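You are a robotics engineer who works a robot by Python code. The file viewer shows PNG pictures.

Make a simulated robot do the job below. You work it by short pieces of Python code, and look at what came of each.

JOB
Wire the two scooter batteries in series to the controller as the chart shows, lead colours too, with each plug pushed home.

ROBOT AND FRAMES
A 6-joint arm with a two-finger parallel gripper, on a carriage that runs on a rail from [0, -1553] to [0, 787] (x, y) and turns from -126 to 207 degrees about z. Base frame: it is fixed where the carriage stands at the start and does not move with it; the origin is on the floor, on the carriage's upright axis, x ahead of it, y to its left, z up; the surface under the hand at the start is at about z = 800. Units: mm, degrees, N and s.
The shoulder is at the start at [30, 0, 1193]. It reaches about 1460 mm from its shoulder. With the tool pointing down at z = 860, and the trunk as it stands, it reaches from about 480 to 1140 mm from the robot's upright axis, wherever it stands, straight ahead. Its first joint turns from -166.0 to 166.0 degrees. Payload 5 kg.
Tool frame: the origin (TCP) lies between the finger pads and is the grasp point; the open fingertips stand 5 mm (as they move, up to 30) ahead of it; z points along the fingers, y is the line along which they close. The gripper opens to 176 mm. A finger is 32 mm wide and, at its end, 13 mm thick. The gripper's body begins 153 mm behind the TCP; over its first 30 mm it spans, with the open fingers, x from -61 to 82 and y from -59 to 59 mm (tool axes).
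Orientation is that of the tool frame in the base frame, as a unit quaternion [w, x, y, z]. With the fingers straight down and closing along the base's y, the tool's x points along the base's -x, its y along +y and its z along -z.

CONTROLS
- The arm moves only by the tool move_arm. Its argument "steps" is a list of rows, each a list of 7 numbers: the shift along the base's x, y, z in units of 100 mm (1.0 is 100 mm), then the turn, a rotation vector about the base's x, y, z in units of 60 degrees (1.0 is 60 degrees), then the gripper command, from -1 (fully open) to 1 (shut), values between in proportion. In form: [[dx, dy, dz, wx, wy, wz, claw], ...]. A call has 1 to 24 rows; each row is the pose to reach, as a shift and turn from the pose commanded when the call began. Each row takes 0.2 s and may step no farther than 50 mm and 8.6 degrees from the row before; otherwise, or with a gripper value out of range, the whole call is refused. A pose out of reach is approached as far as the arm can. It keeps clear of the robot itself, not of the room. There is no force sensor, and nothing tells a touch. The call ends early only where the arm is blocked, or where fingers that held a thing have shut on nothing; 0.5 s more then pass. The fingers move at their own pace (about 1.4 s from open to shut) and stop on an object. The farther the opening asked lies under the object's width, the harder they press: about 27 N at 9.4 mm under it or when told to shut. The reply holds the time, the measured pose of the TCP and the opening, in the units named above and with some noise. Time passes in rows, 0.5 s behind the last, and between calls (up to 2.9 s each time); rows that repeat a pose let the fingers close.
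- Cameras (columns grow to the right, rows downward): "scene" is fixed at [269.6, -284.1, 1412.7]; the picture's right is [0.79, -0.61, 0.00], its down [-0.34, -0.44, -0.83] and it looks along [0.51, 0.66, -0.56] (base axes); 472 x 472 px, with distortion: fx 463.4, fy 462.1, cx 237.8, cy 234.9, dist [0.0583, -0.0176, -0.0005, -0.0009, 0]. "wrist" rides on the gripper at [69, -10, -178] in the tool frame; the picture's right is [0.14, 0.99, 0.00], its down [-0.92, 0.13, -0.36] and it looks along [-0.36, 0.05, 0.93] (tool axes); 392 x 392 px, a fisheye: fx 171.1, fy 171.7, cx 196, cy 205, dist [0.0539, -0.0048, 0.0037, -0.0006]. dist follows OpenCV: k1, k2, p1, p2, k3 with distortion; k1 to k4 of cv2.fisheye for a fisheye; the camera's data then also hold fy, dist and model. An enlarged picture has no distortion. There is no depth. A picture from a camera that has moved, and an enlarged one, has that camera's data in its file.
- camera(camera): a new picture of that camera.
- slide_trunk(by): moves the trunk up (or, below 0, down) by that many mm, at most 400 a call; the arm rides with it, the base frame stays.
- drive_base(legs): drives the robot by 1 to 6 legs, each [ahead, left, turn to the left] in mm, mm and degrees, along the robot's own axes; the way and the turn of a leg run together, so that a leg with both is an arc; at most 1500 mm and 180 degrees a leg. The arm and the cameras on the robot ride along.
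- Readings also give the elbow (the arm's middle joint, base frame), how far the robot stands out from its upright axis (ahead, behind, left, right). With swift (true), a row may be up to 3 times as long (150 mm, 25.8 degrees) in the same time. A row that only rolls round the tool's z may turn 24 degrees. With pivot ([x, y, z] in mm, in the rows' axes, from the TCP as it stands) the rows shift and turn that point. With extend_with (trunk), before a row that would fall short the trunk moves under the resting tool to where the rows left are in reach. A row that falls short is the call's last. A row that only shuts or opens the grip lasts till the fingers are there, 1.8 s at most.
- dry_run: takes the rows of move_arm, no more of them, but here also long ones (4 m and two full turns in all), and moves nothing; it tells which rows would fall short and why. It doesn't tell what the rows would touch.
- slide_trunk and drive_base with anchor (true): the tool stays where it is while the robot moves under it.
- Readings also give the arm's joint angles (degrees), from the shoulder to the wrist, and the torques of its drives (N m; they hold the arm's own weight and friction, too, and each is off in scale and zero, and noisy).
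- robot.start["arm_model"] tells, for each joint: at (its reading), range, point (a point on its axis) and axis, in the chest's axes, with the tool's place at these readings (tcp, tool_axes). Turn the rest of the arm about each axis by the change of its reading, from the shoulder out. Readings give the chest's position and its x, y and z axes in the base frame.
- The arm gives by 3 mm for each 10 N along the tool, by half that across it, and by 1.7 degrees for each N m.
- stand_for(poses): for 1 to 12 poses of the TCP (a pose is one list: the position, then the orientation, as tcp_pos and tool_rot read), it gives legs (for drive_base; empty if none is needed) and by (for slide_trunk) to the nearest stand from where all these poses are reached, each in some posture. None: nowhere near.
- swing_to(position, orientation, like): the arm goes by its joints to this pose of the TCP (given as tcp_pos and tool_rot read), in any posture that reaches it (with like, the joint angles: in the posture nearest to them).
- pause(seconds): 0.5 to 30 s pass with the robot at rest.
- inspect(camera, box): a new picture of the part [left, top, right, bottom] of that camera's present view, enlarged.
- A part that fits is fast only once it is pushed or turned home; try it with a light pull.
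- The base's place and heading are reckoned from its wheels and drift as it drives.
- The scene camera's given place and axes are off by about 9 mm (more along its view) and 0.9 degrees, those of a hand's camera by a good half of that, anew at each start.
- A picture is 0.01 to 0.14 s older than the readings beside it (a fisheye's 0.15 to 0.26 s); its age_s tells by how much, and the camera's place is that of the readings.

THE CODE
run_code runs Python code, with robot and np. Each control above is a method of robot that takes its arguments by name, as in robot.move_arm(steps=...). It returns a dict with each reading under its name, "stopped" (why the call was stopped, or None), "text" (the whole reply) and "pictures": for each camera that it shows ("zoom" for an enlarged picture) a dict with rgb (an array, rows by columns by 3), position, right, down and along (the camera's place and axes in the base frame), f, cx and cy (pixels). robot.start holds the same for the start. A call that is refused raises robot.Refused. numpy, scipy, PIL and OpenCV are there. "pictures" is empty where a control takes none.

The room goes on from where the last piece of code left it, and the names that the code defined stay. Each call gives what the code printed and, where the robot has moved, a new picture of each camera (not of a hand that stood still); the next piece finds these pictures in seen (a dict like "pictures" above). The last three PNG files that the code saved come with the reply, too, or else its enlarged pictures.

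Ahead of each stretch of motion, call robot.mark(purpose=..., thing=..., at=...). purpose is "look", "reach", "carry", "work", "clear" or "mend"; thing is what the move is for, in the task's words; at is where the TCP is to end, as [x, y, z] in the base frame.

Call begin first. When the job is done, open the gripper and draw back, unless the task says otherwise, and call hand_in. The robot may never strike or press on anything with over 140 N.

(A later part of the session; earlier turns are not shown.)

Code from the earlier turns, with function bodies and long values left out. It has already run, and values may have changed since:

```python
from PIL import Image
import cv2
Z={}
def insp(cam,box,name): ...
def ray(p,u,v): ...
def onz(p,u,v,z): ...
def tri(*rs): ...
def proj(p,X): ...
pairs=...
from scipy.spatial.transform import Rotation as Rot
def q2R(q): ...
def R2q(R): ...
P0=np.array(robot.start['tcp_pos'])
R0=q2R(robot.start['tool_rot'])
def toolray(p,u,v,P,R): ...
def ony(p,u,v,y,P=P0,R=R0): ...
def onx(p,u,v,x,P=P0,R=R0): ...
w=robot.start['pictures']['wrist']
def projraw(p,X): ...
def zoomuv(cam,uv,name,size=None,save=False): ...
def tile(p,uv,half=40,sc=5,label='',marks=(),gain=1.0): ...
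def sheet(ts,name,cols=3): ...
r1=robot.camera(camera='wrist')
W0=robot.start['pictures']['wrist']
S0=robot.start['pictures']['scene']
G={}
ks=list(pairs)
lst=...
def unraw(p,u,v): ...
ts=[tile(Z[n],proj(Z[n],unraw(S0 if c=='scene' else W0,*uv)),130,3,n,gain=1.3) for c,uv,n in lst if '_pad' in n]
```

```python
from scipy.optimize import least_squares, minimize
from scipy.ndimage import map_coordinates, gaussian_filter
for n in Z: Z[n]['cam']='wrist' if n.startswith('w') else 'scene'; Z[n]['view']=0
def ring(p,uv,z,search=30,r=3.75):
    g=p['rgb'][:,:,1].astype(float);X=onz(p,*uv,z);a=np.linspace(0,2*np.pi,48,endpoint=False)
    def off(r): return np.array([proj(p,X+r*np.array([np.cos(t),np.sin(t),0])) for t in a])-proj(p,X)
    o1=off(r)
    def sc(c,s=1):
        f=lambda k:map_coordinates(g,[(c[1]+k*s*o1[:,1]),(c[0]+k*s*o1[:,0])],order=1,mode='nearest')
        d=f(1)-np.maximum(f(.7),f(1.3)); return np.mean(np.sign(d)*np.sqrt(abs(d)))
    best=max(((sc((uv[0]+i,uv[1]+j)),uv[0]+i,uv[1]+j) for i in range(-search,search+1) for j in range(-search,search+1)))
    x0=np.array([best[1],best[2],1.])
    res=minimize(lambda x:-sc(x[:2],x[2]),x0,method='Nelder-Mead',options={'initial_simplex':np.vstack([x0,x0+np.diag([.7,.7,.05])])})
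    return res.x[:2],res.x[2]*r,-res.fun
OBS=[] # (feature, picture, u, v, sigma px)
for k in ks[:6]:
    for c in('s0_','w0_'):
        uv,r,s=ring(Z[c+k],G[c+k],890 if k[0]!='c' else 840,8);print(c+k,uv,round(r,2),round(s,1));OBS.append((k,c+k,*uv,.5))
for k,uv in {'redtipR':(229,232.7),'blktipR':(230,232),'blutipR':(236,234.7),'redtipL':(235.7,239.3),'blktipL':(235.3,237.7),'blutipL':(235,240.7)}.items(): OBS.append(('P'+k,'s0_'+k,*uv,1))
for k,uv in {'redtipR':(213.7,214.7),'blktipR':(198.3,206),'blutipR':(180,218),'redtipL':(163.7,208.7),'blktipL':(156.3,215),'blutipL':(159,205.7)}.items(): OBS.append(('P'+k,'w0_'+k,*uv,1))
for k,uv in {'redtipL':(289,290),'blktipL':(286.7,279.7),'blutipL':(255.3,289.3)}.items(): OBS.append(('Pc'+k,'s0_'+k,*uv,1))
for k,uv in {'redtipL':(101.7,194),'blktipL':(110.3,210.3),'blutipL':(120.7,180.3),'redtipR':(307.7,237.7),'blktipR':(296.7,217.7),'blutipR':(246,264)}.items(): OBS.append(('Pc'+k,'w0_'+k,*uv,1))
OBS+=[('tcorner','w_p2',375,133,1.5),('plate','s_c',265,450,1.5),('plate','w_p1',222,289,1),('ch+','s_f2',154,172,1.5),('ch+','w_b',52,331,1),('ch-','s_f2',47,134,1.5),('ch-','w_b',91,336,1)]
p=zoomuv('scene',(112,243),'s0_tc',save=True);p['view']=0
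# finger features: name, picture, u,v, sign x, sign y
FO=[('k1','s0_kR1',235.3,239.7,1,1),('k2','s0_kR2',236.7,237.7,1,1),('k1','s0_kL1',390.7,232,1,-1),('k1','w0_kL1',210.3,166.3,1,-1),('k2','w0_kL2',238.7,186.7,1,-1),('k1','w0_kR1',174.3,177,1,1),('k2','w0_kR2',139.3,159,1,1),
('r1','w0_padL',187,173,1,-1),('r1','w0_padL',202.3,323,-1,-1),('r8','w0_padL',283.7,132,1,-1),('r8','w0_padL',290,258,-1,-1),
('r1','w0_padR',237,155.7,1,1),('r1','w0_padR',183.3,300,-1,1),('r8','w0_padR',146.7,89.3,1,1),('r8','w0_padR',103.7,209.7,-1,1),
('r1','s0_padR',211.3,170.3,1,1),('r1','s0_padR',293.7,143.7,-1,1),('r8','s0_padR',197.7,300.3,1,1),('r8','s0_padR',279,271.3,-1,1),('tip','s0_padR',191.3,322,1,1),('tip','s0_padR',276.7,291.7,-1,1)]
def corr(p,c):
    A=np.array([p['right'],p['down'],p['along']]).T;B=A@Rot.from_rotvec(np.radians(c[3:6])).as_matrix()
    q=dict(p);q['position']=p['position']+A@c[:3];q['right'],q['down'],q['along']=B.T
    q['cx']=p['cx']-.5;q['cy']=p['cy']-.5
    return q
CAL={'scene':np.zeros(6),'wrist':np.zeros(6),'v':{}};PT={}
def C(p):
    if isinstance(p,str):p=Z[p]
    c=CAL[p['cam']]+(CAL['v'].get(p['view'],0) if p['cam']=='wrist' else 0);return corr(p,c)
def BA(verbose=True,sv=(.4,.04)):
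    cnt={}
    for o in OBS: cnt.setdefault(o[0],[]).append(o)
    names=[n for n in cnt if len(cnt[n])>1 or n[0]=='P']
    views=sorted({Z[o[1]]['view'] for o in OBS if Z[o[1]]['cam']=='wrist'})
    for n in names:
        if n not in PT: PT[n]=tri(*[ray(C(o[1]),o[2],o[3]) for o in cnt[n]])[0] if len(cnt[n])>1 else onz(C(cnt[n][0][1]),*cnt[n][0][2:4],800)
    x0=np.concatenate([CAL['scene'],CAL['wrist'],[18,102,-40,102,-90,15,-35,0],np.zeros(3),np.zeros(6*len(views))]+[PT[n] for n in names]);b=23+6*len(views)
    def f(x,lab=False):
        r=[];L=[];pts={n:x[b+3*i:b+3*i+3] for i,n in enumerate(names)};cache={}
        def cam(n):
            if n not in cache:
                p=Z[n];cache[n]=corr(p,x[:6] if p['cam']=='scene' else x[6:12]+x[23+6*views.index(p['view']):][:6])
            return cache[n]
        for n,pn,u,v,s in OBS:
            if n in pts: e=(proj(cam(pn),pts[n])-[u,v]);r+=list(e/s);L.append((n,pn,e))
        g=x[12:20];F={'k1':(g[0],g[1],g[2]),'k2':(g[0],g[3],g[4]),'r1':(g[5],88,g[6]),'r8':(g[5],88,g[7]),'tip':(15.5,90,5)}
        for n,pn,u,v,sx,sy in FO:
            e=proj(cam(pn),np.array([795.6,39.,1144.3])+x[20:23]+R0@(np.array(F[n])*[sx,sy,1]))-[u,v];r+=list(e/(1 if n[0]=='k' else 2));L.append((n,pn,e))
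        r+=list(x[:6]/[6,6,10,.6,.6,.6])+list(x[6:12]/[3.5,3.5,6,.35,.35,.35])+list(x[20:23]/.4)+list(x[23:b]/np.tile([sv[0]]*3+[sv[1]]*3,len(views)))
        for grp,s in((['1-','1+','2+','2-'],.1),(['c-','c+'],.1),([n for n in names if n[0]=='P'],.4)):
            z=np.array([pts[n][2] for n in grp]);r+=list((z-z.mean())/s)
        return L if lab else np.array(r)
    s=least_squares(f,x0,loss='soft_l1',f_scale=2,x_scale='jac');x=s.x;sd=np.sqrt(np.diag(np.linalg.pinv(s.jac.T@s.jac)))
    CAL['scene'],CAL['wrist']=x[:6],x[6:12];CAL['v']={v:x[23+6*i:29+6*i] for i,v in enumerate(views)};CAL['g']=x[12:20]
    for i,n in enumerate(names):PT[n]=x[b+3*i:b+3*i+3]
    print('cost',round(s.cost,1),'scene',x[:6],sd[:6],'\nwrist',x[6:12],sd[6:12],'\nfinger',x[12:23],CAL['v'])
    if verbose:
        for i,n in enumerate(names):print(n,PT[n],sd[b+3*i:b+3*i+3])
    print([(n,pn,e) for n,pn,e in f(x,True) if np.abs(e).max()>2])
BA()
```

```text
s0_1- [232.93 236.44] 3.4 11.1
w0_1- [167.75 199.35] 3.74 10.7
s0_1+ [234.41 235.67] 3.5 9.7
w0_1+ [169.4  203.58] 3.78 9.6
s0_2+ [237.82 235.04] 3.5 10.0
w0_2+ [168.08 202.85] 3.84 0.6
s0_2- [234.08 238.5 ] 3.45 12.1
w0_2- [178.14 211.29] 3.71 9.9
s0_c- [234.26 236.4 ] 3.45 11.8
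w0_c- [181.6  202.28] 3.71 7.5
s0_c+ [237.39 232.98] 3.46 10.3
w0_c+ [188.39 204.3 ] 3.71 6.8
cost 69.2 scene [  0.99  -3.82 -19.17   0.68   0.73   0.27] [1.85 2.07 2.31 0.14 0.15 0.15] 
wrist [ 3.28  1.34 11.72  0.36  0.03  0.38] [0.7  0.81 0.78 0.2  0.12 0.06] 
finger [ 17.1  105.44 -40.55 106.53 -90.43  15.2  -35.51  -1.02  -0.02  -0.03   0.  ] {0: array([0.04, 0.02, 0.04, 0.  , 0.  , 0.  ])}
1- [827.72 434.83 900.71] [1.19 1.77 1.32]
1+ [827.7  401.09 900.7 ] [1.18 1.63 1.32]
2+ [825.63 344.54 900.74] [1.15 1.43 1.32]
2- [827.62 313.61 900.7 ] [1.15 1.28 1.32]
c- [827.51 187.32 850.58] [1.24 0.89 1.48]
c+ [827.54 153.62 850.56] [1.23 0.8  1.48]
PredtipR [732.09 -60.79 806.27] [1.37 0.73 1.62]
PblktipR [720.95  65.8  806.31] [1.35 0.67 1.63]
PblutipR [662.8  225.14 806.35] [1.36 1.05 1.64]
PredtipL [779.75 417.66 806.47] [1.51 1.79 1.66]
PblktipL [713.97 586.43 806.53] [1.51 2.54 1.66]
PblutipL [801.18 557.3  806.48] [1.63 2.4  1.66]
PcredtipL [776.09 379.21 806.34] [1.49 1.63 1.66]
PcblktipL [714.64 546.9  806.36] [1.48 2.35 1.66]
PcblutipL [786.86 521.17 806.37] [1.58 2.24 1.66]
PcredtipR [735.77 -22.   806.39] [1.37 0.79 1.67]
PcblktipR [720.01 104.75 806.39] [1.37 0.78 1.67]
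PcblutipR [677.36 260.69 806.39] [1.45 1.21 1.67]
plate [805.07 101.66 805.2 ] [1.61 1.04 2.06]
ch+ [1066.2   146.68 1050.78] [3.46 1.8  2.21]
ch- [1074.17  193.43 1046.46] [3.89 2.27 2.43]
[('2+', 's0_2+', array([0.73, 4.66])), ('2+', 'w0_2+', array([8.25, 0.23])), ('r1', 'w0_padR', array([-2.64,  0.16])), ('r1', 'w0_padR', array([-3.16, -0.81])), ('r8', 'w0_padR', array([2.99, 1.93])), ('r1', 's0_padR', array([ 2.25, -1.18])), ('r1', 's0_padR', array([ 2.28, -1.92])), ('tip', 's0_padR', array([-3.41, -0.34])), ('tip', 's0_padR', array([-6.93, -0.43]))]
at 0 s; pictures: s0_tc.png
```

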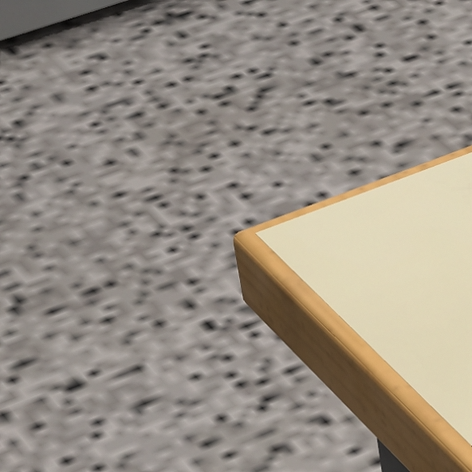

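```python
OBS=[o for o in OBS if o[1]!='w0_2+' and o[0]!='tcorner']
uv,r,s=ring(Z['w0_2+'],(181,209),900,5);print(uv,r,s);OBS.append(('2+','w0_2+',*uv,.5))
FO=[f for f in FO if f[0]!='tip']+[('tip','s0_padR',189,321.5,1,1)]
BA()
print('table corner',onz(C('s0_tc'),234,236,800),onz(C('s0_tc'),255,234,800))
print('bat top corners',[onz(C('s_b'),*uv,899.5) for uv in[(65,154),(163,217),(207,247),(317,319)]])
print('bolt',onz(C('bat'),260,122,910),onz(C('s_b'),264,39,910))
print('ctrl',[onz(C('s_c'),*uv,850) for uv in[(38,159),(247,307),(327,9)]])
p=insp('wrist',[95,90,175,200],'w0_obs');p['cam']='wrist';p['view']=0
AM=robot.start['arm_model'];CH=np.array(robot.start['chest position'])
def FK(q,all=False):
    T=np.eye(4);pts=[]
    for i in range(7):
        a=np.array(AM['axis'][i]);p=np.array(AM['point'][i]);pts.append(T[:3,:3]@p+T[:3,3]+CH)
        if i==2: continue
        R=Rot.from_rotvec(a/np.linalg.norm(a)*np.radians(q[i]-AM['at'][i])).as_matrix();M=np.eye(4);M[:3,:3]=R;M[:3,3]=p-R@p;T=T@M
    P=T[:3,:3]@np.array(AM['tcp'])+T[:3,3]+CH;R=T[:3,:3]@np.array(AM['tool_axes']).T
    return (P,R,pts) if all else (P,R)
def IK(P,R,q0):
    idx=[0,1,3,4,5,6]
    def f(x):
        q=np.zeros(7);q[idx]=x;p,r=FK(q);return np.r_[p-P,300*Rot.from_matrix(r@R.T).as_rotvec(),1e-3*(x-np.array(q0)[idx])]
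    s=least_squares(f,np.array(q0,float)[idx],method='lm');q=np.zeros(7);q[idx]=s.x;return q,np.abs(s.fun[:6]).max()
def Rz(a): return Rot.from_euler('z',a,degrees=True).as_matrix()
def Ry(a): return Rot.from_euler('y',a,degrees=True).as_matrix()
def Rx(a): return Rot.from_euler('x',a,degrees=True).as_matrix()
def Rgrasp(az,alpha=0,roll=0): # pin points to azimuth az = -x tool
    return Rz(az)@Rx(roll)@Ry(-alpha)@R0
def Rins(az,alpha=0): # fingers point to azimuth az, pin down
    return Rz(az+180)@Ry(90-alpha)@R0
def slerp(Ra,Rb,t): return Rot.from_rotvec(t*Rot.from_matrix(Rb@Ra.T).as_rotvec()).as_matrix()@Ra
def track(Pa,Ra,Pb,Rb,q,n=12):
    Q=[]
    for t in np.linspace(0,1,n+1): q,e=IK(Pa+(Pb-Pa)*t,slerp(Ra,Rb,t),q);Q.append(np.r_[q,e])
    return np.array(Q)
print(Rgrasp(90,5,-7),Rins(-60,5))
q0=np.array(AM['at'])
for nm,g,az,s,azs in[('redL',(777,385,830),84.6,'2+',(-60,-45)),('blkL',(714,550,830),91,'1-',(-60,-45)),('bluR',(675,255,830),248,'2-',(80,100)),('redR',(735,-30,830),265,'c+',(20,30,45))]:
    g=np.array(g,float);Q=track(P0,R0,g,Rgrasp(az,4),q0);print(nm,Q[-1])
    for a in azs:
        R=Rins(a,4);Q2=track(g,Rgrasp(az,4),PT[s]+[0,0,26]-25*R[:,2],R,Q[-1][:7]);print('  ',a,Q2[-1],'min q5',Q2[:,5].min().round(),'max step',np.abs(np.diff(Q2,axis=0)).max().round())
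```

```text
[180.97 208.46] 3.678941540047238 9.347862000787574
cost 17.4 scene [  1.24  -3.27 -18.17   0.72   0.74   0.22] [1.84 2.05 2.29 0.14 0.15 0.15] 
wrist [ 3.35  1.25 11.98  0.33  0.01  0.39] [0.7  0.81 0.85 0.2  0.12 0.06] 
finger [ 17.08 105.32 -40.43 106.45 -90.22  15.18 -35.34  -0.9   -0.02  -0.03   0.01] {0: array([0.04, 0.02, 0.04, 0.  , 0.  , 0.  ])}
1- [827.98 434.41 900.87] [1.18 1.75 1.36]
1+ [827.96 400.69 900.87] [1.17 1.61 1.36]
2+ [827.96 347.08 900.86] [1.15 1.39 1.35]
2- [827.86 313.3  900.87] [1.14 1.26 1.35]
c- [827.61 186.97 851.16] [1.23 0.89 1.52]
c+ [827.64 153.32 851.14] [1.23 0.8  1.51]
PredtipR [732.4  -60.73 806.8 ] [1.37 0.72 1.64]
PblktipR [721.28  65.66 806.82] [1.35 0.67 1.64]
PblutipR [663.23 224.74 806.82] [1.36 1.04 1.65]
PredtipL [780.02 417.03 806.96] [1.51 1.77 1.67]
PblktipL [714.3  585.5  806.99] [1.5  2.51 1.68]
PblutipL [801.43 556.49 806.96] [1.62 2.38 1.68]
PcredtipL [776.37 378.63 806.82] [1.49 1.62 1.67]
PcblktipL [714.98 546.04 806.83] [1.48 2.33 1.68]
PcblutipL [787.13 520.42 806.85] [1.57 2.22 1.68]
PcredtipR [736.03 -22.   806.87] [1.37 0.79 1.68]
PcblktipR [720.32 104.56 806.87] [1.37 0.78 1.68]
PcblutipR [677.79 260.23 806.87] [1.45 1.2  1.68]
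plate [805.23 101.44 805.86] [1.61 1.03 2.08]
ch+ [1065.33  146.25 1051.46] [3.43 1.8  2.25]
ch- [1073.16  192.83 1047.22] [3.85 2.26 2.47]
[('r1', 'w0_padR', array([-2.24,  0.03])), ('r1', 'w0_padR', array([-2.79, -1.02])), ('r8', 'w0_padR', array([3.42, 1.75]))]
table corner [602.31 610.05 800.  ] [609.48 606.21 800.  ]
bat top corners [array([814.19, 448.77, 899.5 ]), array([814.36, 387.95, 899.5 ]), array([813.66, 361.16, 899.5 ]), array([813.3 , 299.57, 899.5 ])]
bolt [922.04 282.18 910.  ] [925.07 459.74 910.  ]
ctrl [array([812.32, 218.07, 850.  ]), array([810.99, 121.01, 850.  ]), array([959.99, 217.14, 850.  ])]
[[ 0.01 -0.99  0.12]
 [-1.    0.    0.09]
 [-0.09 -0.12 -0.99]] [[ 0.04 -0.87  0.5 ]
 [-0.08 -0.5  -0.86]
 [ 1.    0.   -0.09]]
redL [-25.95  53.54   0.    95.69   7.09  28.87 -64.8    0.  ]
   -60 [-46.67  72.99   0.    77.83 -73.45  94.52 -27.94   0.  ] min q5 29.0 max step 14.0
   -45 [-47.72  68.93   0.    92.99 -86.16  87.05 -18.08   0.  ] min q5 29.0 max step 15.0
blkL [-37.61  55.49   0.    90.03   6.03  32.24 -58.42   0.  ]
   -60 [-50.22  77.1    0.    64.88 -71.42  99.06 -35.82   0.  ] min q5 32.0 max step 12.0
   -45 [-51.56  71.7    0.    82.28 -82.35  89.28 -25.84   0.  ] min q5 32.0 max step 13.0
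bluR [-22.97  48.26   0.   112.77  -7.58  21.98 142.08   0.  ]
   80 [  2.94  66.78   0.   103.69  96.31  84.89   9.5    0.  ] min q5 15.0 max step 32.0
   100 [ 2.52 70.92  0.   85.1  76.95 91.38 23.38  0.  ] min q5 19.0 max step 28.0
redR [  0.51  48.15   0.   113.17 -12.09  19.4  105.93   0.  ]
   20 [ -3.93  72.78   0.   133.84 162.74 111.53  -7.65   0.  ] min q5 10.0 max step 47.0
   30 [  2.89  71.88   0.   131.1  145.85 105.24 -12.69   0.  ] min q5 12.0 max step 40.0
   45 [ 10.25  70.4    0.   123.94 124.73  94.2  -11.77   0.  ] min q5 15.0 max step 32.0
at 0 s; pictures: w0_obs.png
```

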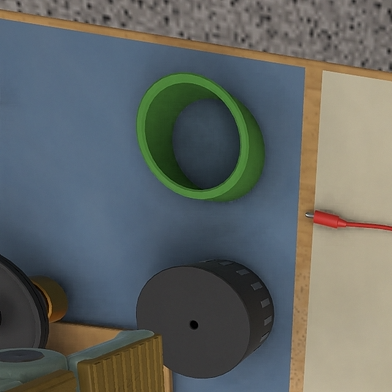

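```python
CMD={'P':np.array([795.6,39.,1144.3]),'R':R0.copy(),'g':-1.};LOG=[];VIEW=[0];RD={}
def claw(w): return float(np.clip(1-2*w/176,-1,1))
def bez(pts):
    pts=[np.array(p,float) for p in pts]
    def f(s):
        a=pts
        while len(a)>1:a=[(1-s)*p+s*q for p,q in zip(a,a[1:])]
        return a[0]
    return f
def ss(s,a=0,b=1):
    t=np.clip((s-a)/(b-a),0,1);return t*t*(3-2*t)
def ang(Ra,Rb): return np.degrees(Rot.from_matrix(Rb@Ra.T).magnitude())
def plan(fp,fr,v=40,w=7.5,nmin=3,ramp=3):
    S=np.linspace(0,1,201);Ps=[fp(s) for s in S];Rs=[fr(s) for s in S]
    m=np.r_[0,np.cumsum([max(np.linalg.norm(Ps[i+1]-Ps[i])/v,ang(Rs[i],Rs[i+1])/w,1e-9) for i in range(200)])]
    n=nmin
    while True:
        k=np.arange(n);vel=np.minimum(1,np.minimum(k+1,n-k)/ramp)
        if vel.sum()>=m[-1]:break
        n+=1
    return [(fp(s),fr(s)) for s in np.interp(np.cumsum(vel)/vel.sum()*m[-1],m,S)]
def rows(poses,g=None):
    g=CMD['g'] if g is None else g;g=list(g) if np.ndim(g) else [g]*len(poses)
    return [[float(a) for a in np.r_[(P-CMD['P'])/100,np.degrees(Rot.from_matrix(R@CMD['R'].T).as_rotvec())/60,gg]] for (P,R),gg in zip(poses,g)]
def run(poses,g=None):
    st=rows(poses,g);r=robot.move_arm(steps=st)
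    CMD['P'],CMD['R'],CMD['g']=poses[-1][0].copy(),poses[-1][1].copy(),st[-1][6]
    VIEW[0]+=1;RD[VIEW[0]]=r;r['cmd']=(CMD['P'].copy(),CMD['R'].copy());LOG.append(r)
    Rm=q2R(r['tool_rot'])
    print(len(st),'rows; t',r['t'],'stopped',r['stopped'],'tcp',r['tcp_pos'],'err',np.array(r['tcp_pos'])-CMD['P'],'rot err',np.degrees(Rot.from_matrix(Rm@CMD['R'].T).as_rotvec()),'width',r['width'],'q',r['joint angles'],'tq',r['joint torques'])
    return r
def line(P,R=None,**k):
    Pa,Ra=CMD['P'].copy(),CMD['R'].copy();R=Ra if R is None else R;P=np.array(P,float)
    return plan(lambda s:Pa+(P-Pa)*s,lambda s:slerp(Ra,R,s),**k)
def mark(pu,th,at): robot.mark(purpose=pu,thing=th,at=[round(float(a),1) for a in at])
def plug(k):
    a,b=PT['P'+k],PT['Pc'+k];d=(a-b)*[1,1,0];d/=np.linalg.norm(d);return b+8.2*d,np.degrees(np.arctan2(d[1],d[0])),d
gp,az,d=plug('redtipL');Rg=Rgrasp(az,0,-8);Pg=gp-25*Rg[:,2];Ph=Pg-68*Rg[:,2]
print(gp,az,Pg,Ph)
ps=plan(bez([CMD['P'],CMD['P']+[-30,170,-10],Ph-120*Rg[:,2],Ph]),lambda s:slerp(R0,Rg,ss(s,-.15,.9)*1.0 if False else np.clip(s/.85,0,1)))
print(robot.dry_run(steps=rows(ps,claw(21)))['text'])
mark('reach','red lead, plug for battery 2 +',Pg)
r=run(ps,claw(21));print(r['text'])
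```

```text
[777.14 386.8  806.82] 84.56196472446113 [773.68 387.12 831.58] [764.26 388.02 898.92]
every row is in reach
15 rows; t 3.5 stopped None tcp [765.6, 387.7, 898.6] err [ 1.34 -0.32 -0.32] rot err [-0.28 -0.11  0.14] width 20.4 q [-29.8, 47.0, 0.0, 101.0, -11.2, 26.0, -45.0] tq [-0.54, -74.15, 5.1, -13.08, -0.06, -0.97, 0.21]
t: 3.5
tcp_pos: [765.6, 387.7, 898.6]
tool_rot: [0.046, -0.672, 0.737, -0.054]
width: 20.4
joint angles: [-29.8, 47.0, 0.0, 101.0, -11.2, 26.0, -45.0]
joint torques: [-0.54, -74.15, 5.1, -13.08, -0.06, -0.97, 0.21]
elbow: [467.9, 250.7, 1603.2]
joints allow a turn about the tool's z of: [220.0, -120.0]
trunk travel left (down, up): [-160.0, 190.0]
robot x, y, heading: [4.7, -0.6, 0.2]
stands out: [805.0, 247.0, 1017.0, 1783.0]
chest position: [-0.3, -0.7, 1193.5]
chest axes: [[1.0, 0.0, 0.0001], [0.0, 1.0, 0.0], [-0.0001, 0.0, 1.0]]
at 4 s; pictures: scene, wrist
```

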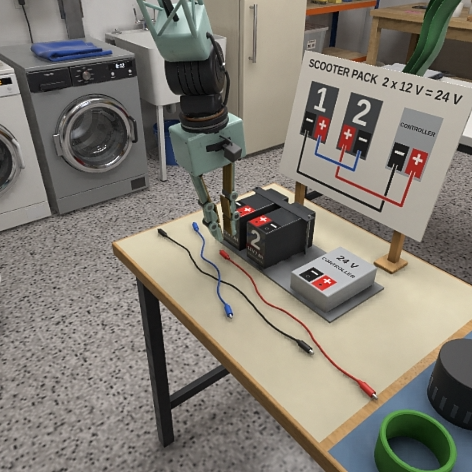

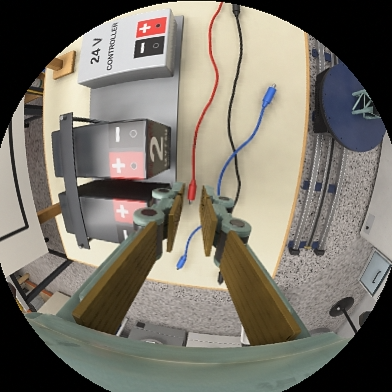

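```python
def cur(cam):
    p=dict(robot.camera(camera=cam)['pictures'][cam]);p['cam']=cam;p['view']=VIEW[0];return p
def zoomat(cam,X,name=None,size=None,save=False):
    p0=cur(cam);name=f"{cam[0]}{VIEW[0]}_{name}"
    p=zoomuv(cam,projraw(C(p0),X),name,size,save);p['view']=VIEW[0];return name
w=cur('wrist');r=LOG[-1];Rm=q2R(r['tool_rot']);print(Rm.T@(w['position']-r['tcp_pos']),Rm.T@w['right'],Rm.T@w['along'], FK(r['joint angles'])[0])
MA=R0.T@np.array([W0['right'],W0['down'],W0['along']]).T;MP=R0.T@(W0['position']-P0)
def toolpose(w):
    R=np.array([w['right'],w['down'],w['along']]).T@MA.T;R=Rot.from_matrix(R).as_matrix();return w['position']-R@MP,R
print(toolpose(w)[0],ang(toolpose(w)[1],Rm))
def sockets(names,add=True,minscore=4,search=14):
    ts=[]
    for k in names:
        n=zoomat('wrist',PT[k],k);pr=proj(C(n),PT[k]);uv,r,s=ring(C(n),pr,PT[k][2],search,3.6);print(k,uv-pr,round(r,2),round(s,1))
        if add and s>minscore:OBS.append((k,n,*uv,.7))
        ts.append(tile(Z[n],pr,50,3,n,marks=[uv]))
    return ts
ts=sockets(['1+','2+','2-','c-','c+'],add=False)
for k in['redtipL','blutipL','blutipR']:
    X=(PT['P'+k]+PT['Pc'+k])/2;n=zoomat('wrist',X,k);ts.append(tile(Z[n],proj(C(n),X),100,2,n,marks=[proj(C(n),PT['P'+k]),proj(C(n),PT['Pc'+k])]))
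sheet(ts,'a',4)
P,R=toolpose(w)
n=zoomat('scene',P-5*R[:,2],'f');n2=zoomat('wrist',P-0*R[:,2],'f',size=130)
sheet([tile(Z[n],(236,236),236,2,n),tile(Z[n2],(196,196),196,2,n2)],'b',2)
p=insp('scene',[275,45,470,240],'chart2')
```

```text
[  68.59   -7.52 -178.61] [ 0.14  0.99 -0.  ] [-0.36  0.05  0.93] [764.53 387.49 898.88]
[763.95 387.63 900.36] 0.17714485832363025
1+ [1.27 8.89] 3.52 -0.1
2+ [3.18 9.45] 3.51 8.3
2- [3.08 9.74] 3.54 8.7
c- [0.59 3.5 ] 3.53 9.0
c+ [0.64 3.76] 3.63 7.1
at 4 s; pictures: a.png, b.png, chart2.png
```

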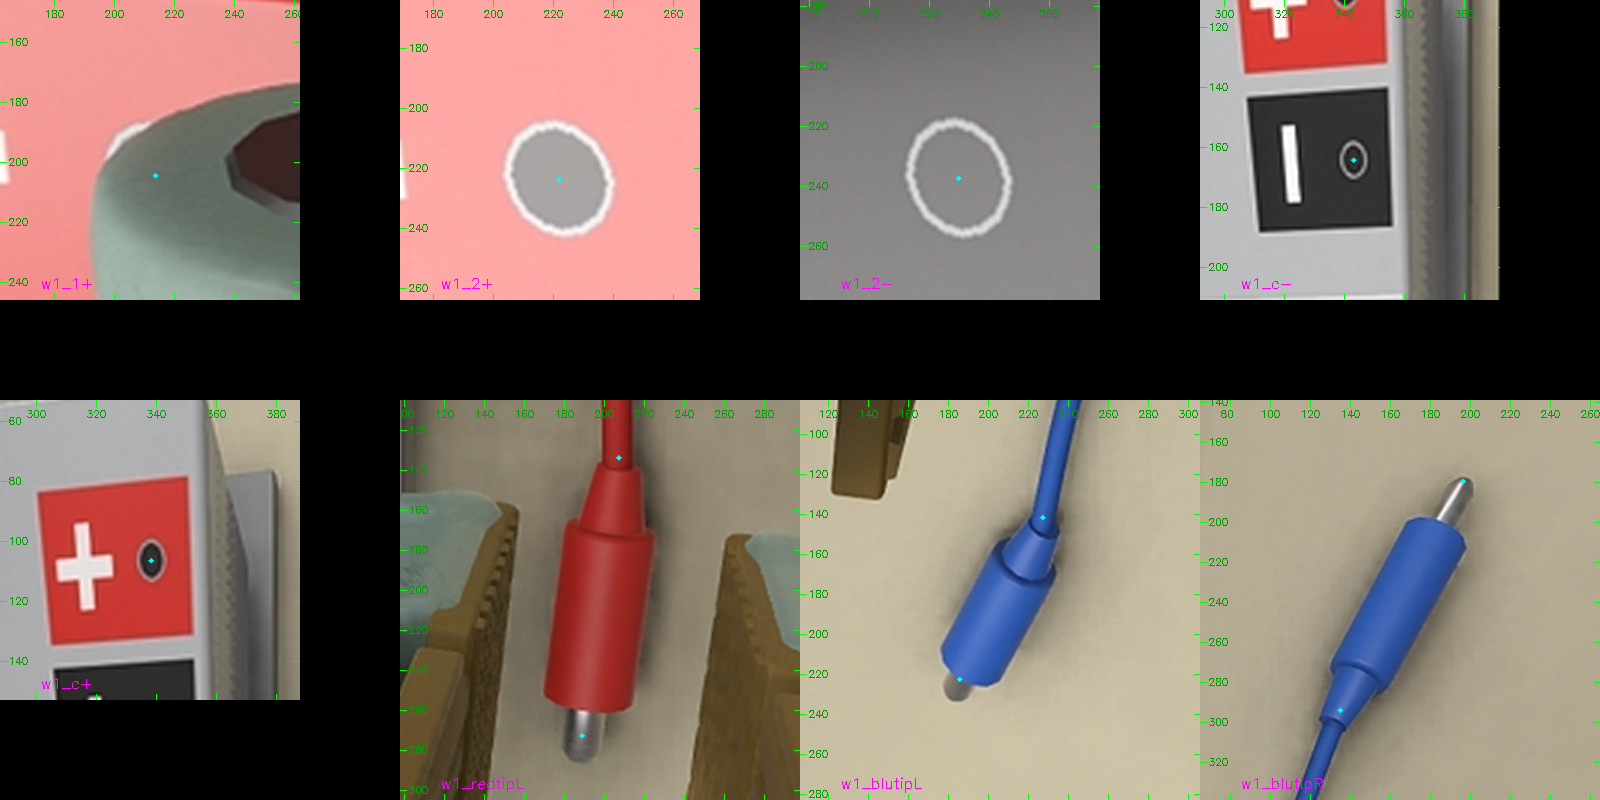

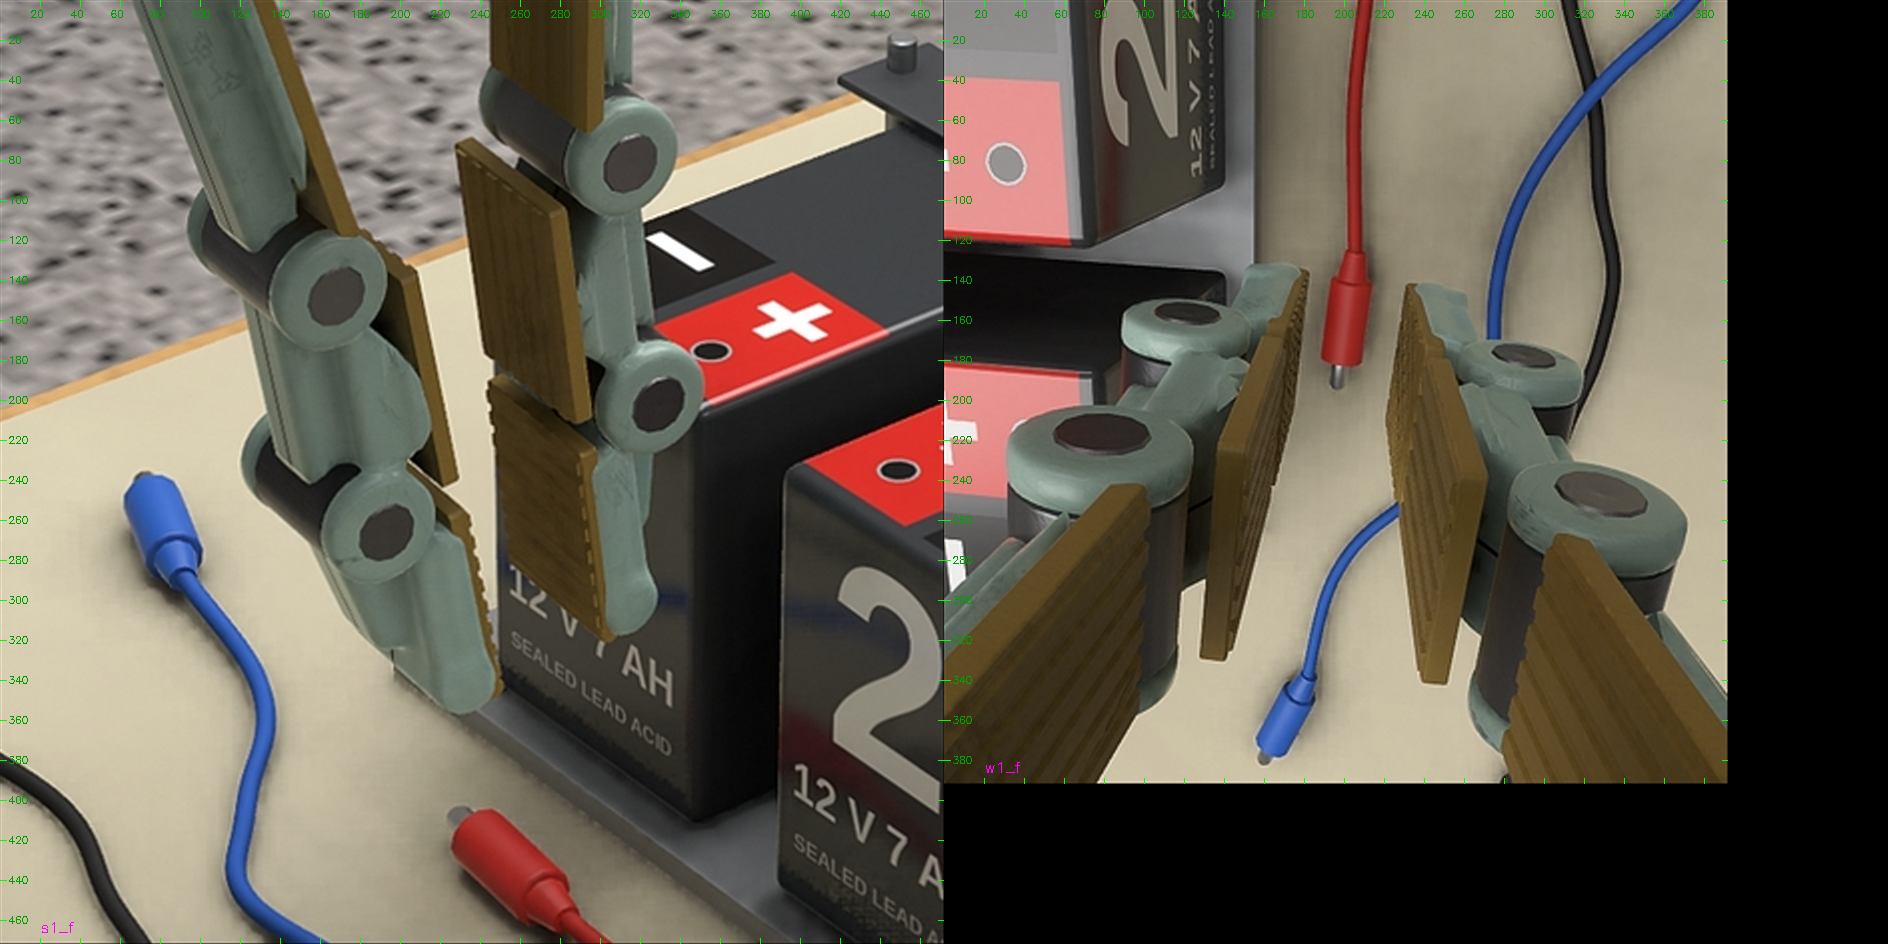

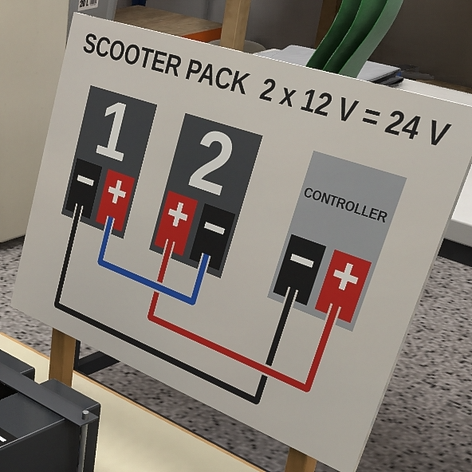

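```python
for k in['2+','2-','c-','c+']:
    n='w1_'+k;uv,_,_=ring(C(n),proj(C(n),PT[k]),PT[k][2],14,3.6);OBS.append((k,n,*uv,.7))
OBS=[o for o in OBS if not(o[0]=='PcblutipR')]
OBS+=[('PredtipL','w1_redtipL',188.5,278,1.5),('PcredtipL','w1_redtipL',207.5,138,1.5),('PblutipL','w1_blutipL',184.5,227,1.5),('PcblutipL','w1_blutipL',227,146.5,1.5),('PblutipR','w1_blutipR',196,183.5,1.5),('PcblutipR','w1_blutipR',132,300.5,1.5)]
FO+=[('k2','s1_f',168,148,1,1),('k1','s1_f',193,265.5,1,1),('k2','s1_f',315,82,1,-1),('k1','s1_f',329,202.5,1,-1),('tip','s1_f',303.5,320.5,1,-1),
('k1','w1_f',121.5,156.5,1,-1),('k2','w1_f',79.5,216,1,-1),('k1','w1_f',289.5,177.5,1,1),('k2','w1_f',328.5,246.5,1,1)]
MPn=np.array([69,-10,-178.]);PRI={0:(np.array([795.6,39.,1144.2]),R0,175.8)}
def prior(v):
    if v not in PRI:
        assert v==VIEW[0];r=RD[v];w=cur('wrist');R=toolpose(w)[1];Pc=w['position']-R@MPn;Pf,Rf=FK(r['joint angles']);Pf=Pf+np.array(r['chest position'])-CH
        PRI[v]=((Pc+Pf+np.array(r['tcp_pos']))/3,Rot.from_matrix([R,q2R(r['tool_rot']),Rf]).mean().as_matrix(),r['width'])
    return PRI[v]
prior(1)
K={'scene':CAL['scene'].copy(),'wrist':CAL['wrist'].copy(),'g':np.array([17.1,17.3,-40.4,18.4,-90.2,15.2,-35.3,-.9]),'v':{0:np.zeros(8),1:np.r_[np.zeros(6),20,0]}}
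def TP(v,x=None):
    P,R,w=prior(v);x=K['v'].get(v,np.r_[np.zeros(6),K['v'][1][6],0]) if x is None else x
    return P+x[:3],Rot.from_rotvec(np.radians(x[3:6])).as_matrix()@R,w/2+x[7],x[6]
def camof(p,c,T=None):
    if p['cam']=='wrist':
        p=dict(p);p['position']=T[0]+T[1]@MP;p['right'],p['down'],p['along']=(T[1]@MA).T
    return corr(p,c)
def C(p):
    if isinstance(p,str):p=Z[p]
    return camof(p,K[p['cam']],TP(p['view']) if p['cam']=='wrist' else None)
def fpt(n,sx,sy,T,g=None):
    g=K['g'] if g is None else g
    F={'k1':(g[0],g[1],g[2]),'k2':(g[0],g[3],g[4]),'r1':(g[5],0,g[6]),'r8':(g[5],0,g[7]),'tip':(15.5,2,5)}[n]
    return T[0]+T[1]@np.array([F[0]*sx,(F[1]+T[2])*sy,F[2]+T[3]])
def BA(verbose=False):
    cnt={}
    for o in OBS: cnt.setdefault(o[0],[]).append(o)
    names=[n for n in cnt if n in PT]
    views=sorted({Z[o[1]]['view'] for o in OBS if Z[o[1]]['cam']=='wrist'}|{Z[o[1]]['view'] for o in FO})
    x0=np.concatenate([K['scene'],K['wrist'],K['g']]+[K['v'].get(v,np.r_[np.zeros(6),K['v'][1][6],0]) for v in views]+[PT[n] for n in names]);b=20+8*len(views)
    def f(x,lab=False):
        r=[];L=[];pts={n:x[b+3*i:b+3*i+3] for i,n in enumerate(names)};cache={};T={v:TP(v,x[20+8*i:28+8*i]) for i,v in enumerate(views)}
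        def cam(n):
            p=Z[n];key=(p['cam'],p['view'] if p['cam']=='wrist' else 0)
            if key not in cache: cache[key]=camof(p,x[:6]) if p['cam']=='scene' else camof(p,x[6:12],T[p['view']])
            q=dict(cache[key]);q['f']=p['f'];q['cx']=p['cx']-.5;q['cy']=p['cy']-.5;return q
        for n,pn,u,v,s in OBS:
            if n in pts: e=(proj(cam(pn),pts[n])-[u,v]);r+=list(e/s);L.append((n,pn,e))
        for n,pn,u,v,sx,sy in FO:
            e=proj(cam(pn),fpt(n,sx,sy,T[Z[pn]['view']],x[12:20]))-[u,v];r+=list(e/(1 if n[0]=='k' else 2));L.append((n,pn,e))
        r+=list(x[:6]/[6,6,15,.6,.6,.6])+list(x[6:12]/[3.5,3.5,9,.35,.35,.35])
        for i,v in enumerate(views):
            y=x[20+8*i:28+8*i];r+=list(y[:6]/[.55,.55,.55,.1,.1,.1])+[y[6]/.01 if v==0 else (y[6]-x[34])/2,y[7]/.2]
        for grp,s in((['1-','1+','2+','2-'],.1),(['c-','c+'],.1),([n for n in names if n[0]=='P'],.3)):
            z=np.array([pts[n][2] for n in grp]);r+=list((z-z.mean())/s)
        return L if lab else np.array(r)
    s=least_squares(f,x0,loss='soft_l1',f_scale=2,x_scale='jac',max_nfev=12);x=s.x;sd=np.sqrt(np.diag(np.linalg.pinv(s.jac.T@s.jac)))
    K['scene'],K['wrist'],K['g']=x[:6],x[6:12],x[12:20];K['v'].update({v:x[20+8*i:28+8*i] for i,v in enumerate(views)})
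    for i,n in enumerate(names):PT[n]=x[b+3*i:b+3*i+3]
    print('cost',round(s.cost,1),'scene',x[:6],'wrist',x[6:12],'finger',x[12:20],'view',views[-1],K['v'][views[-1]])
    for i,n in enumerate(names):
        if verbose or len(n)==2:print(' ',n,PT[n],sd[b+3*i:b+3*i+3])
    print([(n,pn,e) for n,pn,e in f(x,True) if np.abs(e).max()>2 and n[0]!='r'])
BA(True);T=TP(1);print(T,T[1].T@(C('w1_f')['position']-T[0]))
print('battery front', [onz(C('w1_f'),*uv,806) for uv in[(140,92),(139,136)]], onz(C('s1_f'),349,410,806))
o,d=ray(C('s1_f'),352,199);o=T[1].T@(o-T[0]);d=T[1].T@d;print('knuckle edge',o+d*(14-o[0])/d[0])
```

```text
cost 29.6 scene [  1.2   -3.22 -18.12   0.72   0.74   0.2 ] wrist [ 3.26  1.13 11.43  0.33  0.02  0.39] finger [ 16.98  17.55 -40.43  18.8  -90.2   15.17 -35.56  -1.1 ] view 1 [ 0.13 -1.62  0.93 -0.02  0.11 -0.01 23.99  0.24]
  1- [827.91 434.44 900.81] [0.63 1.18 0.89]
  1+ [827.91 400.74 900.81] [0.6  1.09 0.89]
  2+ [827.87 347.08 900.81] [0.55 0.93 0.88]
  2- [827.81 313.38 900.8 ] [0.53 0.86 0.88]
  c- [827.75 187.18 850.89] [0.58 0.71 0.96]
  c+ [827.79 153.52 850.87] [0.59 0.68 0.96]
  PredtipR [732.49 -60.71 806.8 ] [0.8  0.74 1.07]
  PblktipR [721.33  65.67 806.81] [0.69 0.67 1.07]
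  PblutipR [663.26 224.53 806.88] [0.63 0.8  1.05]
  PredtipL [780.11 416.9  806.91] [0.66 1.18 1.08]
  PblktipL [714.19 585.42 806.93] [0.86 1.78 1.09]
  PblutipL [801.59 556.59 806.87] [0.81 1.63 1.09]
  PcredtipL [776.35 378.23 806.89] [0.63 1.09 1.07]
  PcblktipL [714.85 545.9  806.83] [0.81 1.65 1.08]
  PcblutipL [787.16 520.43 806.82] [0.75 1.5  1.09]
  PcredtipR [736.15 -21.97 806.86] [0.81 0.8  1.09]
  PcblktipR [720.39 104.57 806.86] [0.71 0.74 1.09]
  plate [805.29 101.49 805.8 ] [1.1  0.98 1.65]
  ch+ [1065.29  146.38 1051.48] [3.2  1.77 1.92]
  ch- [1073.1   192.95 1047.24] [3.62 2.19 2.15]
  PcblutipR [679.01 260.57 806.86] [0.82 0.96 1.09]
[]
(array([764.47, 386.08, 899.65]), array([[-0.09, -0.99,  0.14],
       [-1.  ,  0.09, -0.02],
       [ 0.01, -0.14, -0.99]]), np.float64(10.437780130307816), np.float64(23.994355117738003)) [  64.     -4.85 -166.26]
battery front [array([814.2 , 361.81, 806.  ]), array([815.07, 386.8 , 806.  ])] [816.37 389.07 806.  ]
knuckle edge [ 14.   -39.36 -10.69]
at 4 s; pictures: none, as the robot has not moved
```

```python
gp,az,d=plug('redtipL');T=TP(VIEW[0])
Pt=gp-1.5*d-26.2*T[1][:,2];Pg=CMD['P']+(Pt-T[0]);print(gp,az,Pt,Pg)
ps=line(Pg,v=25);n=len(ps)
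mark('reach','red lead, plug for battery 2 +',Pg)
r=run(ps+[ps[-1]],[claw(21)]*n+[1.0])
T=TP(VIEW[0])
n=zoomat('scene',T[0]+15*T[1][:,2],'f');n2=zoomat('wrist',T[0]+25*T[1][:,2]-8*T[1][:,0],'f',size=80)
sheet([tile(Z[n],(236,236),236,2,n),tile(Z[n2],(196,196),196,2,n2)],'b',2)
```

```text
[777.14 386.39 806.89] 84.43589541930274 [773.39 385.4  832.84] [773.18 387.34 832.1 ]
6 rows; t 5.4 stopped None tcp [772.4, 387.0, 831.5] err [-0.78 -0.34 -0.6 ] rot err [ 0.05 -0.12 -0.  ] width 12.1 q [-29.4, 52.1, 0.0, 100.1, -12.6, 21.6, -43.8] tq [-0.61, -77.41, 3.97, -12.11, 0.11, -0.65, 0.29]
at 5 s; pictures: scene, wrist, b.png
```

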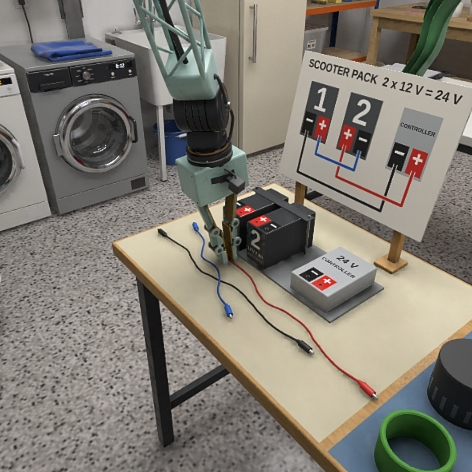

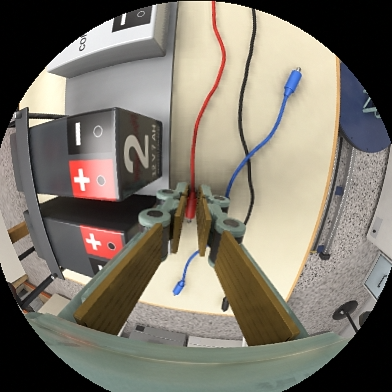

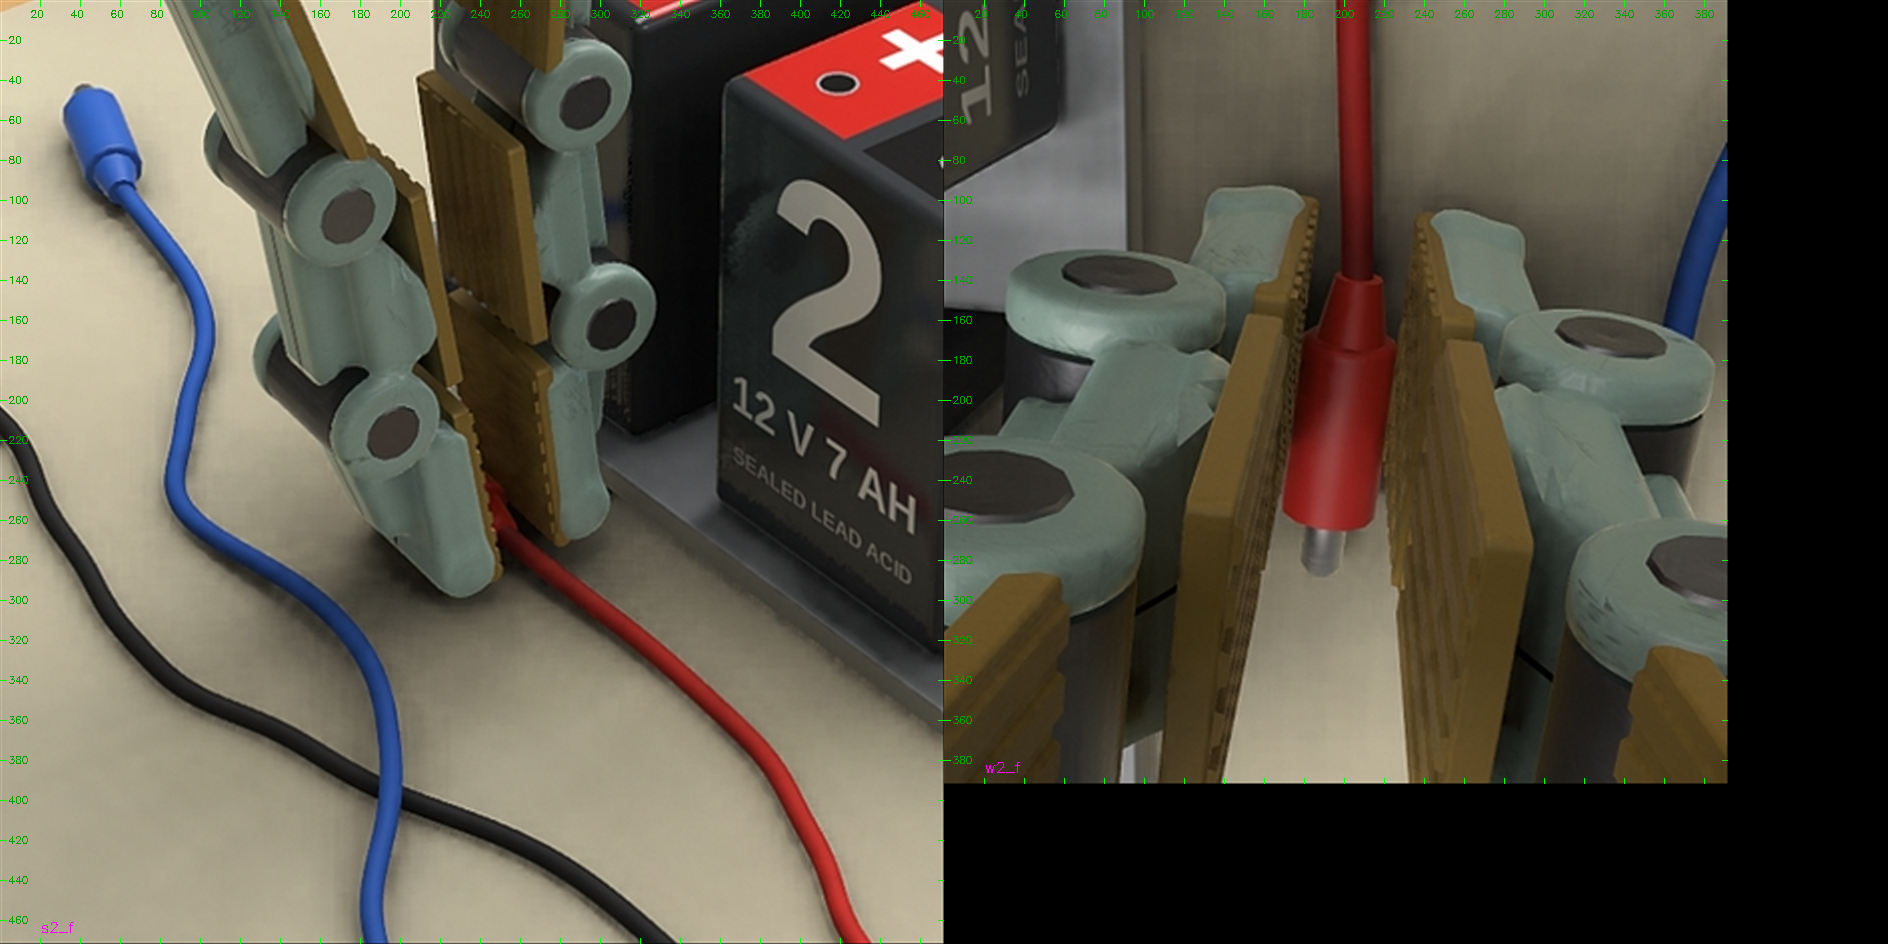

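```python
def projN(p,X):
    d=np.asarray(X,float)-p['position'];z=d@p['along']
    return np.c_[p['cx']+p['f']*(d@p['right'])/z,p['cy']+p['f']*(d@p['down'])/z]
def unit(v): return np.array(v,float)/np.linalg.norm(v)
def samp(im,uv): return np.stack([map_coordinates(im[:,:,c],[uv[:,1],uv[:,0]],order=1,mode='nearest') for c in range(im.shape[2])],1)
def hidden(X,o,T):
    # points hidden by a finger's boxes
    A=(X-T[0])@T[1];D=(o-T[0])@T[1]-A;h=np.zeros(len(X),bool)
    for s in(1,-1):
        for lo,hi in(([-16,T[2]+.9,-70],[16,T[2]+13,5+T[3]]),([-17,T[2]+5,-100+T[3]],[17,T[2]+29,-29+T[3]])):
            lo=np.array(lo)*[1,s,1];hi=np.array(hi)*[1,s,1];t1=(lo-A)/D;t2=(hi-A)/D
            a=np.minimum(t1,t2).max(1);b=np.maximum(t1,t2).min(1);h|=(a<b)&(b>0)
    return h
DIM=np.array([24.,6.5,7.5,2.5,8.,4.9,3.3])
def contour(S,a,o,dim=None):
    Lb,rb,Lp,rp,Lc,r1,r2=DIM if dim is None else dim
    v=unit(o-(S-8*a));n=unit(np.cross(a,v));m=np.cross(n,a);e=unit(a-v*(a@v));X=[];N=[]
    for sg in(1,-1):
        for s in np.linspace(-Lb+1,-1,20):X.append(S+s*a+sg*rb*n);N.append(sg*n)
        for t in np.linspace(.3,.9,5):X.append(S-(Lb+t*Lc)*a+sg*(r1+t*(r2-r1))*n);N.append(sg*n)
        for s in np.linspace(4.2,Lp,7):X.append(S+s*a+sg*rp*n);N.append(sg*n)
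    for t in np.linspace(-1.4,1.4,14):u=np.cos(t)*e+np.sin(t)*n;X.append(S+Lp*a+rp*u);N.append(u)
    for t in np.linspace(-1.2,1.2,18):X.append(S+rb*(np.cos(t)*m+np.sin(t)*n));N.append(e)
    for t in np.linspace(-1.2,1.2,8):X.append(S-Lb*a+rb*(np.cos(t)*m+np.sin(t)*n));N.append(e)
    return np.array(X),np.array(N)
def fitplug(names,S,a,T=None,sig=(3,3,3),siga=5,free_dim=False,axes=np.eye(3),flat=False,scales=(1.0,.5,.25)):
    cams=[C(n) for n in names];a=unit(a);u1=unit(np.cross(a,[0,0,1] if abs(a[2])<.7 else [1,0,0]));u2=np.cross(a,u1)
    labs=[cv2.cvtColor(c['rgb'],cv2.COLOR_RGB2LAB).astype(float) for c in cams]
    def pose(x): return S+axes@x[:3],unit(a+u1*x[3]/20+(0 if flat else u2*x[4]/20)),(DIM+np.r_[x[5:9],0,0,0] if free_dim else DIM)
    x=np.zeros(9 if free_dim else 5)
    for sc in scales:
        ims=[gaussian_filter(l,(max(.5,.8*sc*c['f']/((S-c['position'])@c['along'])),)*2+(0,)) for l,c in zip(labs,cams)]
        s_,a_,d_=pose(x);vis=[~hidden(contour(s_,a_,c['position'],d_)[0],c['position'],T) if T is not None else slice(None) for c in cams]
        def cost(x):
            s_,a_,d_=pose(x);t=0
            for c,im,vi in zip(cams,ims,vis):
                X,N=contour(s_,a_,c['position'],d_);X,N=X[vi],N[vi]
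                g=np.linalg.norm(samp(im,projN(c,X+sc*N))-samp(im,projN(c,X-sc*N)),axis=1);t+=np.log1p((g/12)**2).sum()
            return -t+((x[:3]/sig)**2).sum()+((x[3:5]*2.86/siga)**2).sum()
        x=minimize(cost,x,method='Nelder-Mead',options={'initial_simplex':np.vstack([x,x+np.eye(len(x))*sc]),'xatol':.02,'fatol':.02}).x
    s_,a_,d_=pose(x)
    if free_dim:print('dim',d_)
    return s_,a_
def plugtile(n,S,a,T=None,half=100,sc=4,extra=()):
    c=C(n);X,_=contour(S,a,c['position']);X=X[~hidden(X,c['position'],T)] if T is not None else X
    im=tile(Z[n],proj(c,S-4*a),half,sc,n,marks=list(projN(c,X[::2]))+[projN(c,np.atleast_2d(e)) for e in extra],gain=1.2);return im
def discs(n,T,which=(('k1',1),('k1',-1),('k2',1),('k2',-1)),add=True):
    c=C(n);im=c['rgb'].astype(float);g=((im[:,:,1]-im[:,:,0])/(im[:,:,1]+im[:,:,0]+20))[:,:,None]*100;g=gaussian_filter(g,(.7,.7,0));a=np.linspace(0,2*np.pi,48,endpoint=False);out=[]
    for k,sy in which:
        X=fpt(k,1,sy,T);u0=proj(c,X);o=projN(c,X+5.7*(np.outer(np.cos(a),T[1][:,1])+np.outer(np.sin(a),T[1][:,2])))-u0
        if (u0+1.2*o).min()<0 or (u0+1.2*o).max()>im.shape[0]-1:continue
        sc=lambda x:-np.mean(np.tanh((samp(g,u0+x[:2]+o*x[2]*1.1)-samp(g,u0+x[:2]+o*x[2]*.9))/8))
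        x0=np.array(min(([i,j,1.] for i in range(-8,9,2) for j in range(-8,9,2)),key=lambda x:sc(np.array(x))))
        s=minimize(sc,x0,method='Nelder-Mead',options={'initial_simplex':np.vstack([x0,x0+np.diag([1,1,.05])])})
        ok=-s.fun>.45 and abs(s.x[2]-1)<.1;out.append((k,sy,s.x,round(-s.fun,2)))
        if ok and add:FO.append((k,n,*(u0+s.x[:2]),1,sy))
    return out
T=TP(2);print(discs('s2_f',T));print(discs('w2_f',T));ts=sockets(['2+','2-']);BA();T=TP(2)
S,a=fitplug(['w2_f'],gp+24*d,d,T,sig=(3,3,.1),siga=2,free_dim=True,flat=True)
print(S,a,'in hand',T[1].T@(S-T[0]),T[1].T@a)
sheet([plugtile('w2_f',S,a,T)],'a',1)
```

```text
[('k1', 1, array([ 2.76, -3.39,  0.91]), np.float64(0.64)), ('k1', -1, array([ 2.73, -3.58,  0.88]), np.float64(0.52)), ('k2', 1, array([ 2.85, -4.32,  0.93]), np.float64(0.56)), ('k2', -1, array([ 2.75, -4.31,  0.91]), np.float64(0.52))]
[('k1', 1, array([2.27, 1.32, 0.97]), np.float64(0.47)), ('k1', -1, array([-1.3 ,  0.9 ,  0.96]), np.float64(0.46))]
2+ [12.68 13.36] 3.45 8.0
2- [12.12 16.81] 3.47 9.4
cost 37.5 scene [  1.15  -3.18 -18.33   0.72   0.74   0.19] wrist [ 3.2   1.12 11.23  0.32  0.03  0.39] finger [ 17.02  17.65 -40.5   18.82 -90.36  15.19 -35.7   -1.22] view 2 [ 0.25 -1.93  1.51  0.02 -0.01 -0.05 22.99  0.07]
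  1- [827.92 434.6  900.71] [0.53 0.96 0.78]
  1+ [827.92 400.89 900.71] [0.5  0.89 0.78]
  2+ [827.9  347.28 900.7 ] [0.44 0.75 0.78]
  2- [827.84 313.52 900.7 ] [0.43 0.7  0.77]
  c- [827.82 187.25 850.79] [0.49 0.62 0.84]
  c+ [827.86 153.58 850.78] [0.5  0.6  0.84]
[]
dim [23.05  5.95  7.09  2.38  8.    4.9   3.3 ]
[779.02 409.96 806.89] [0.1  0.99 0.  ] in hand [-25.1   -0.12  26.23] [-1.   -0.01  0.  ]
at 5 s; pictures: a.png
```

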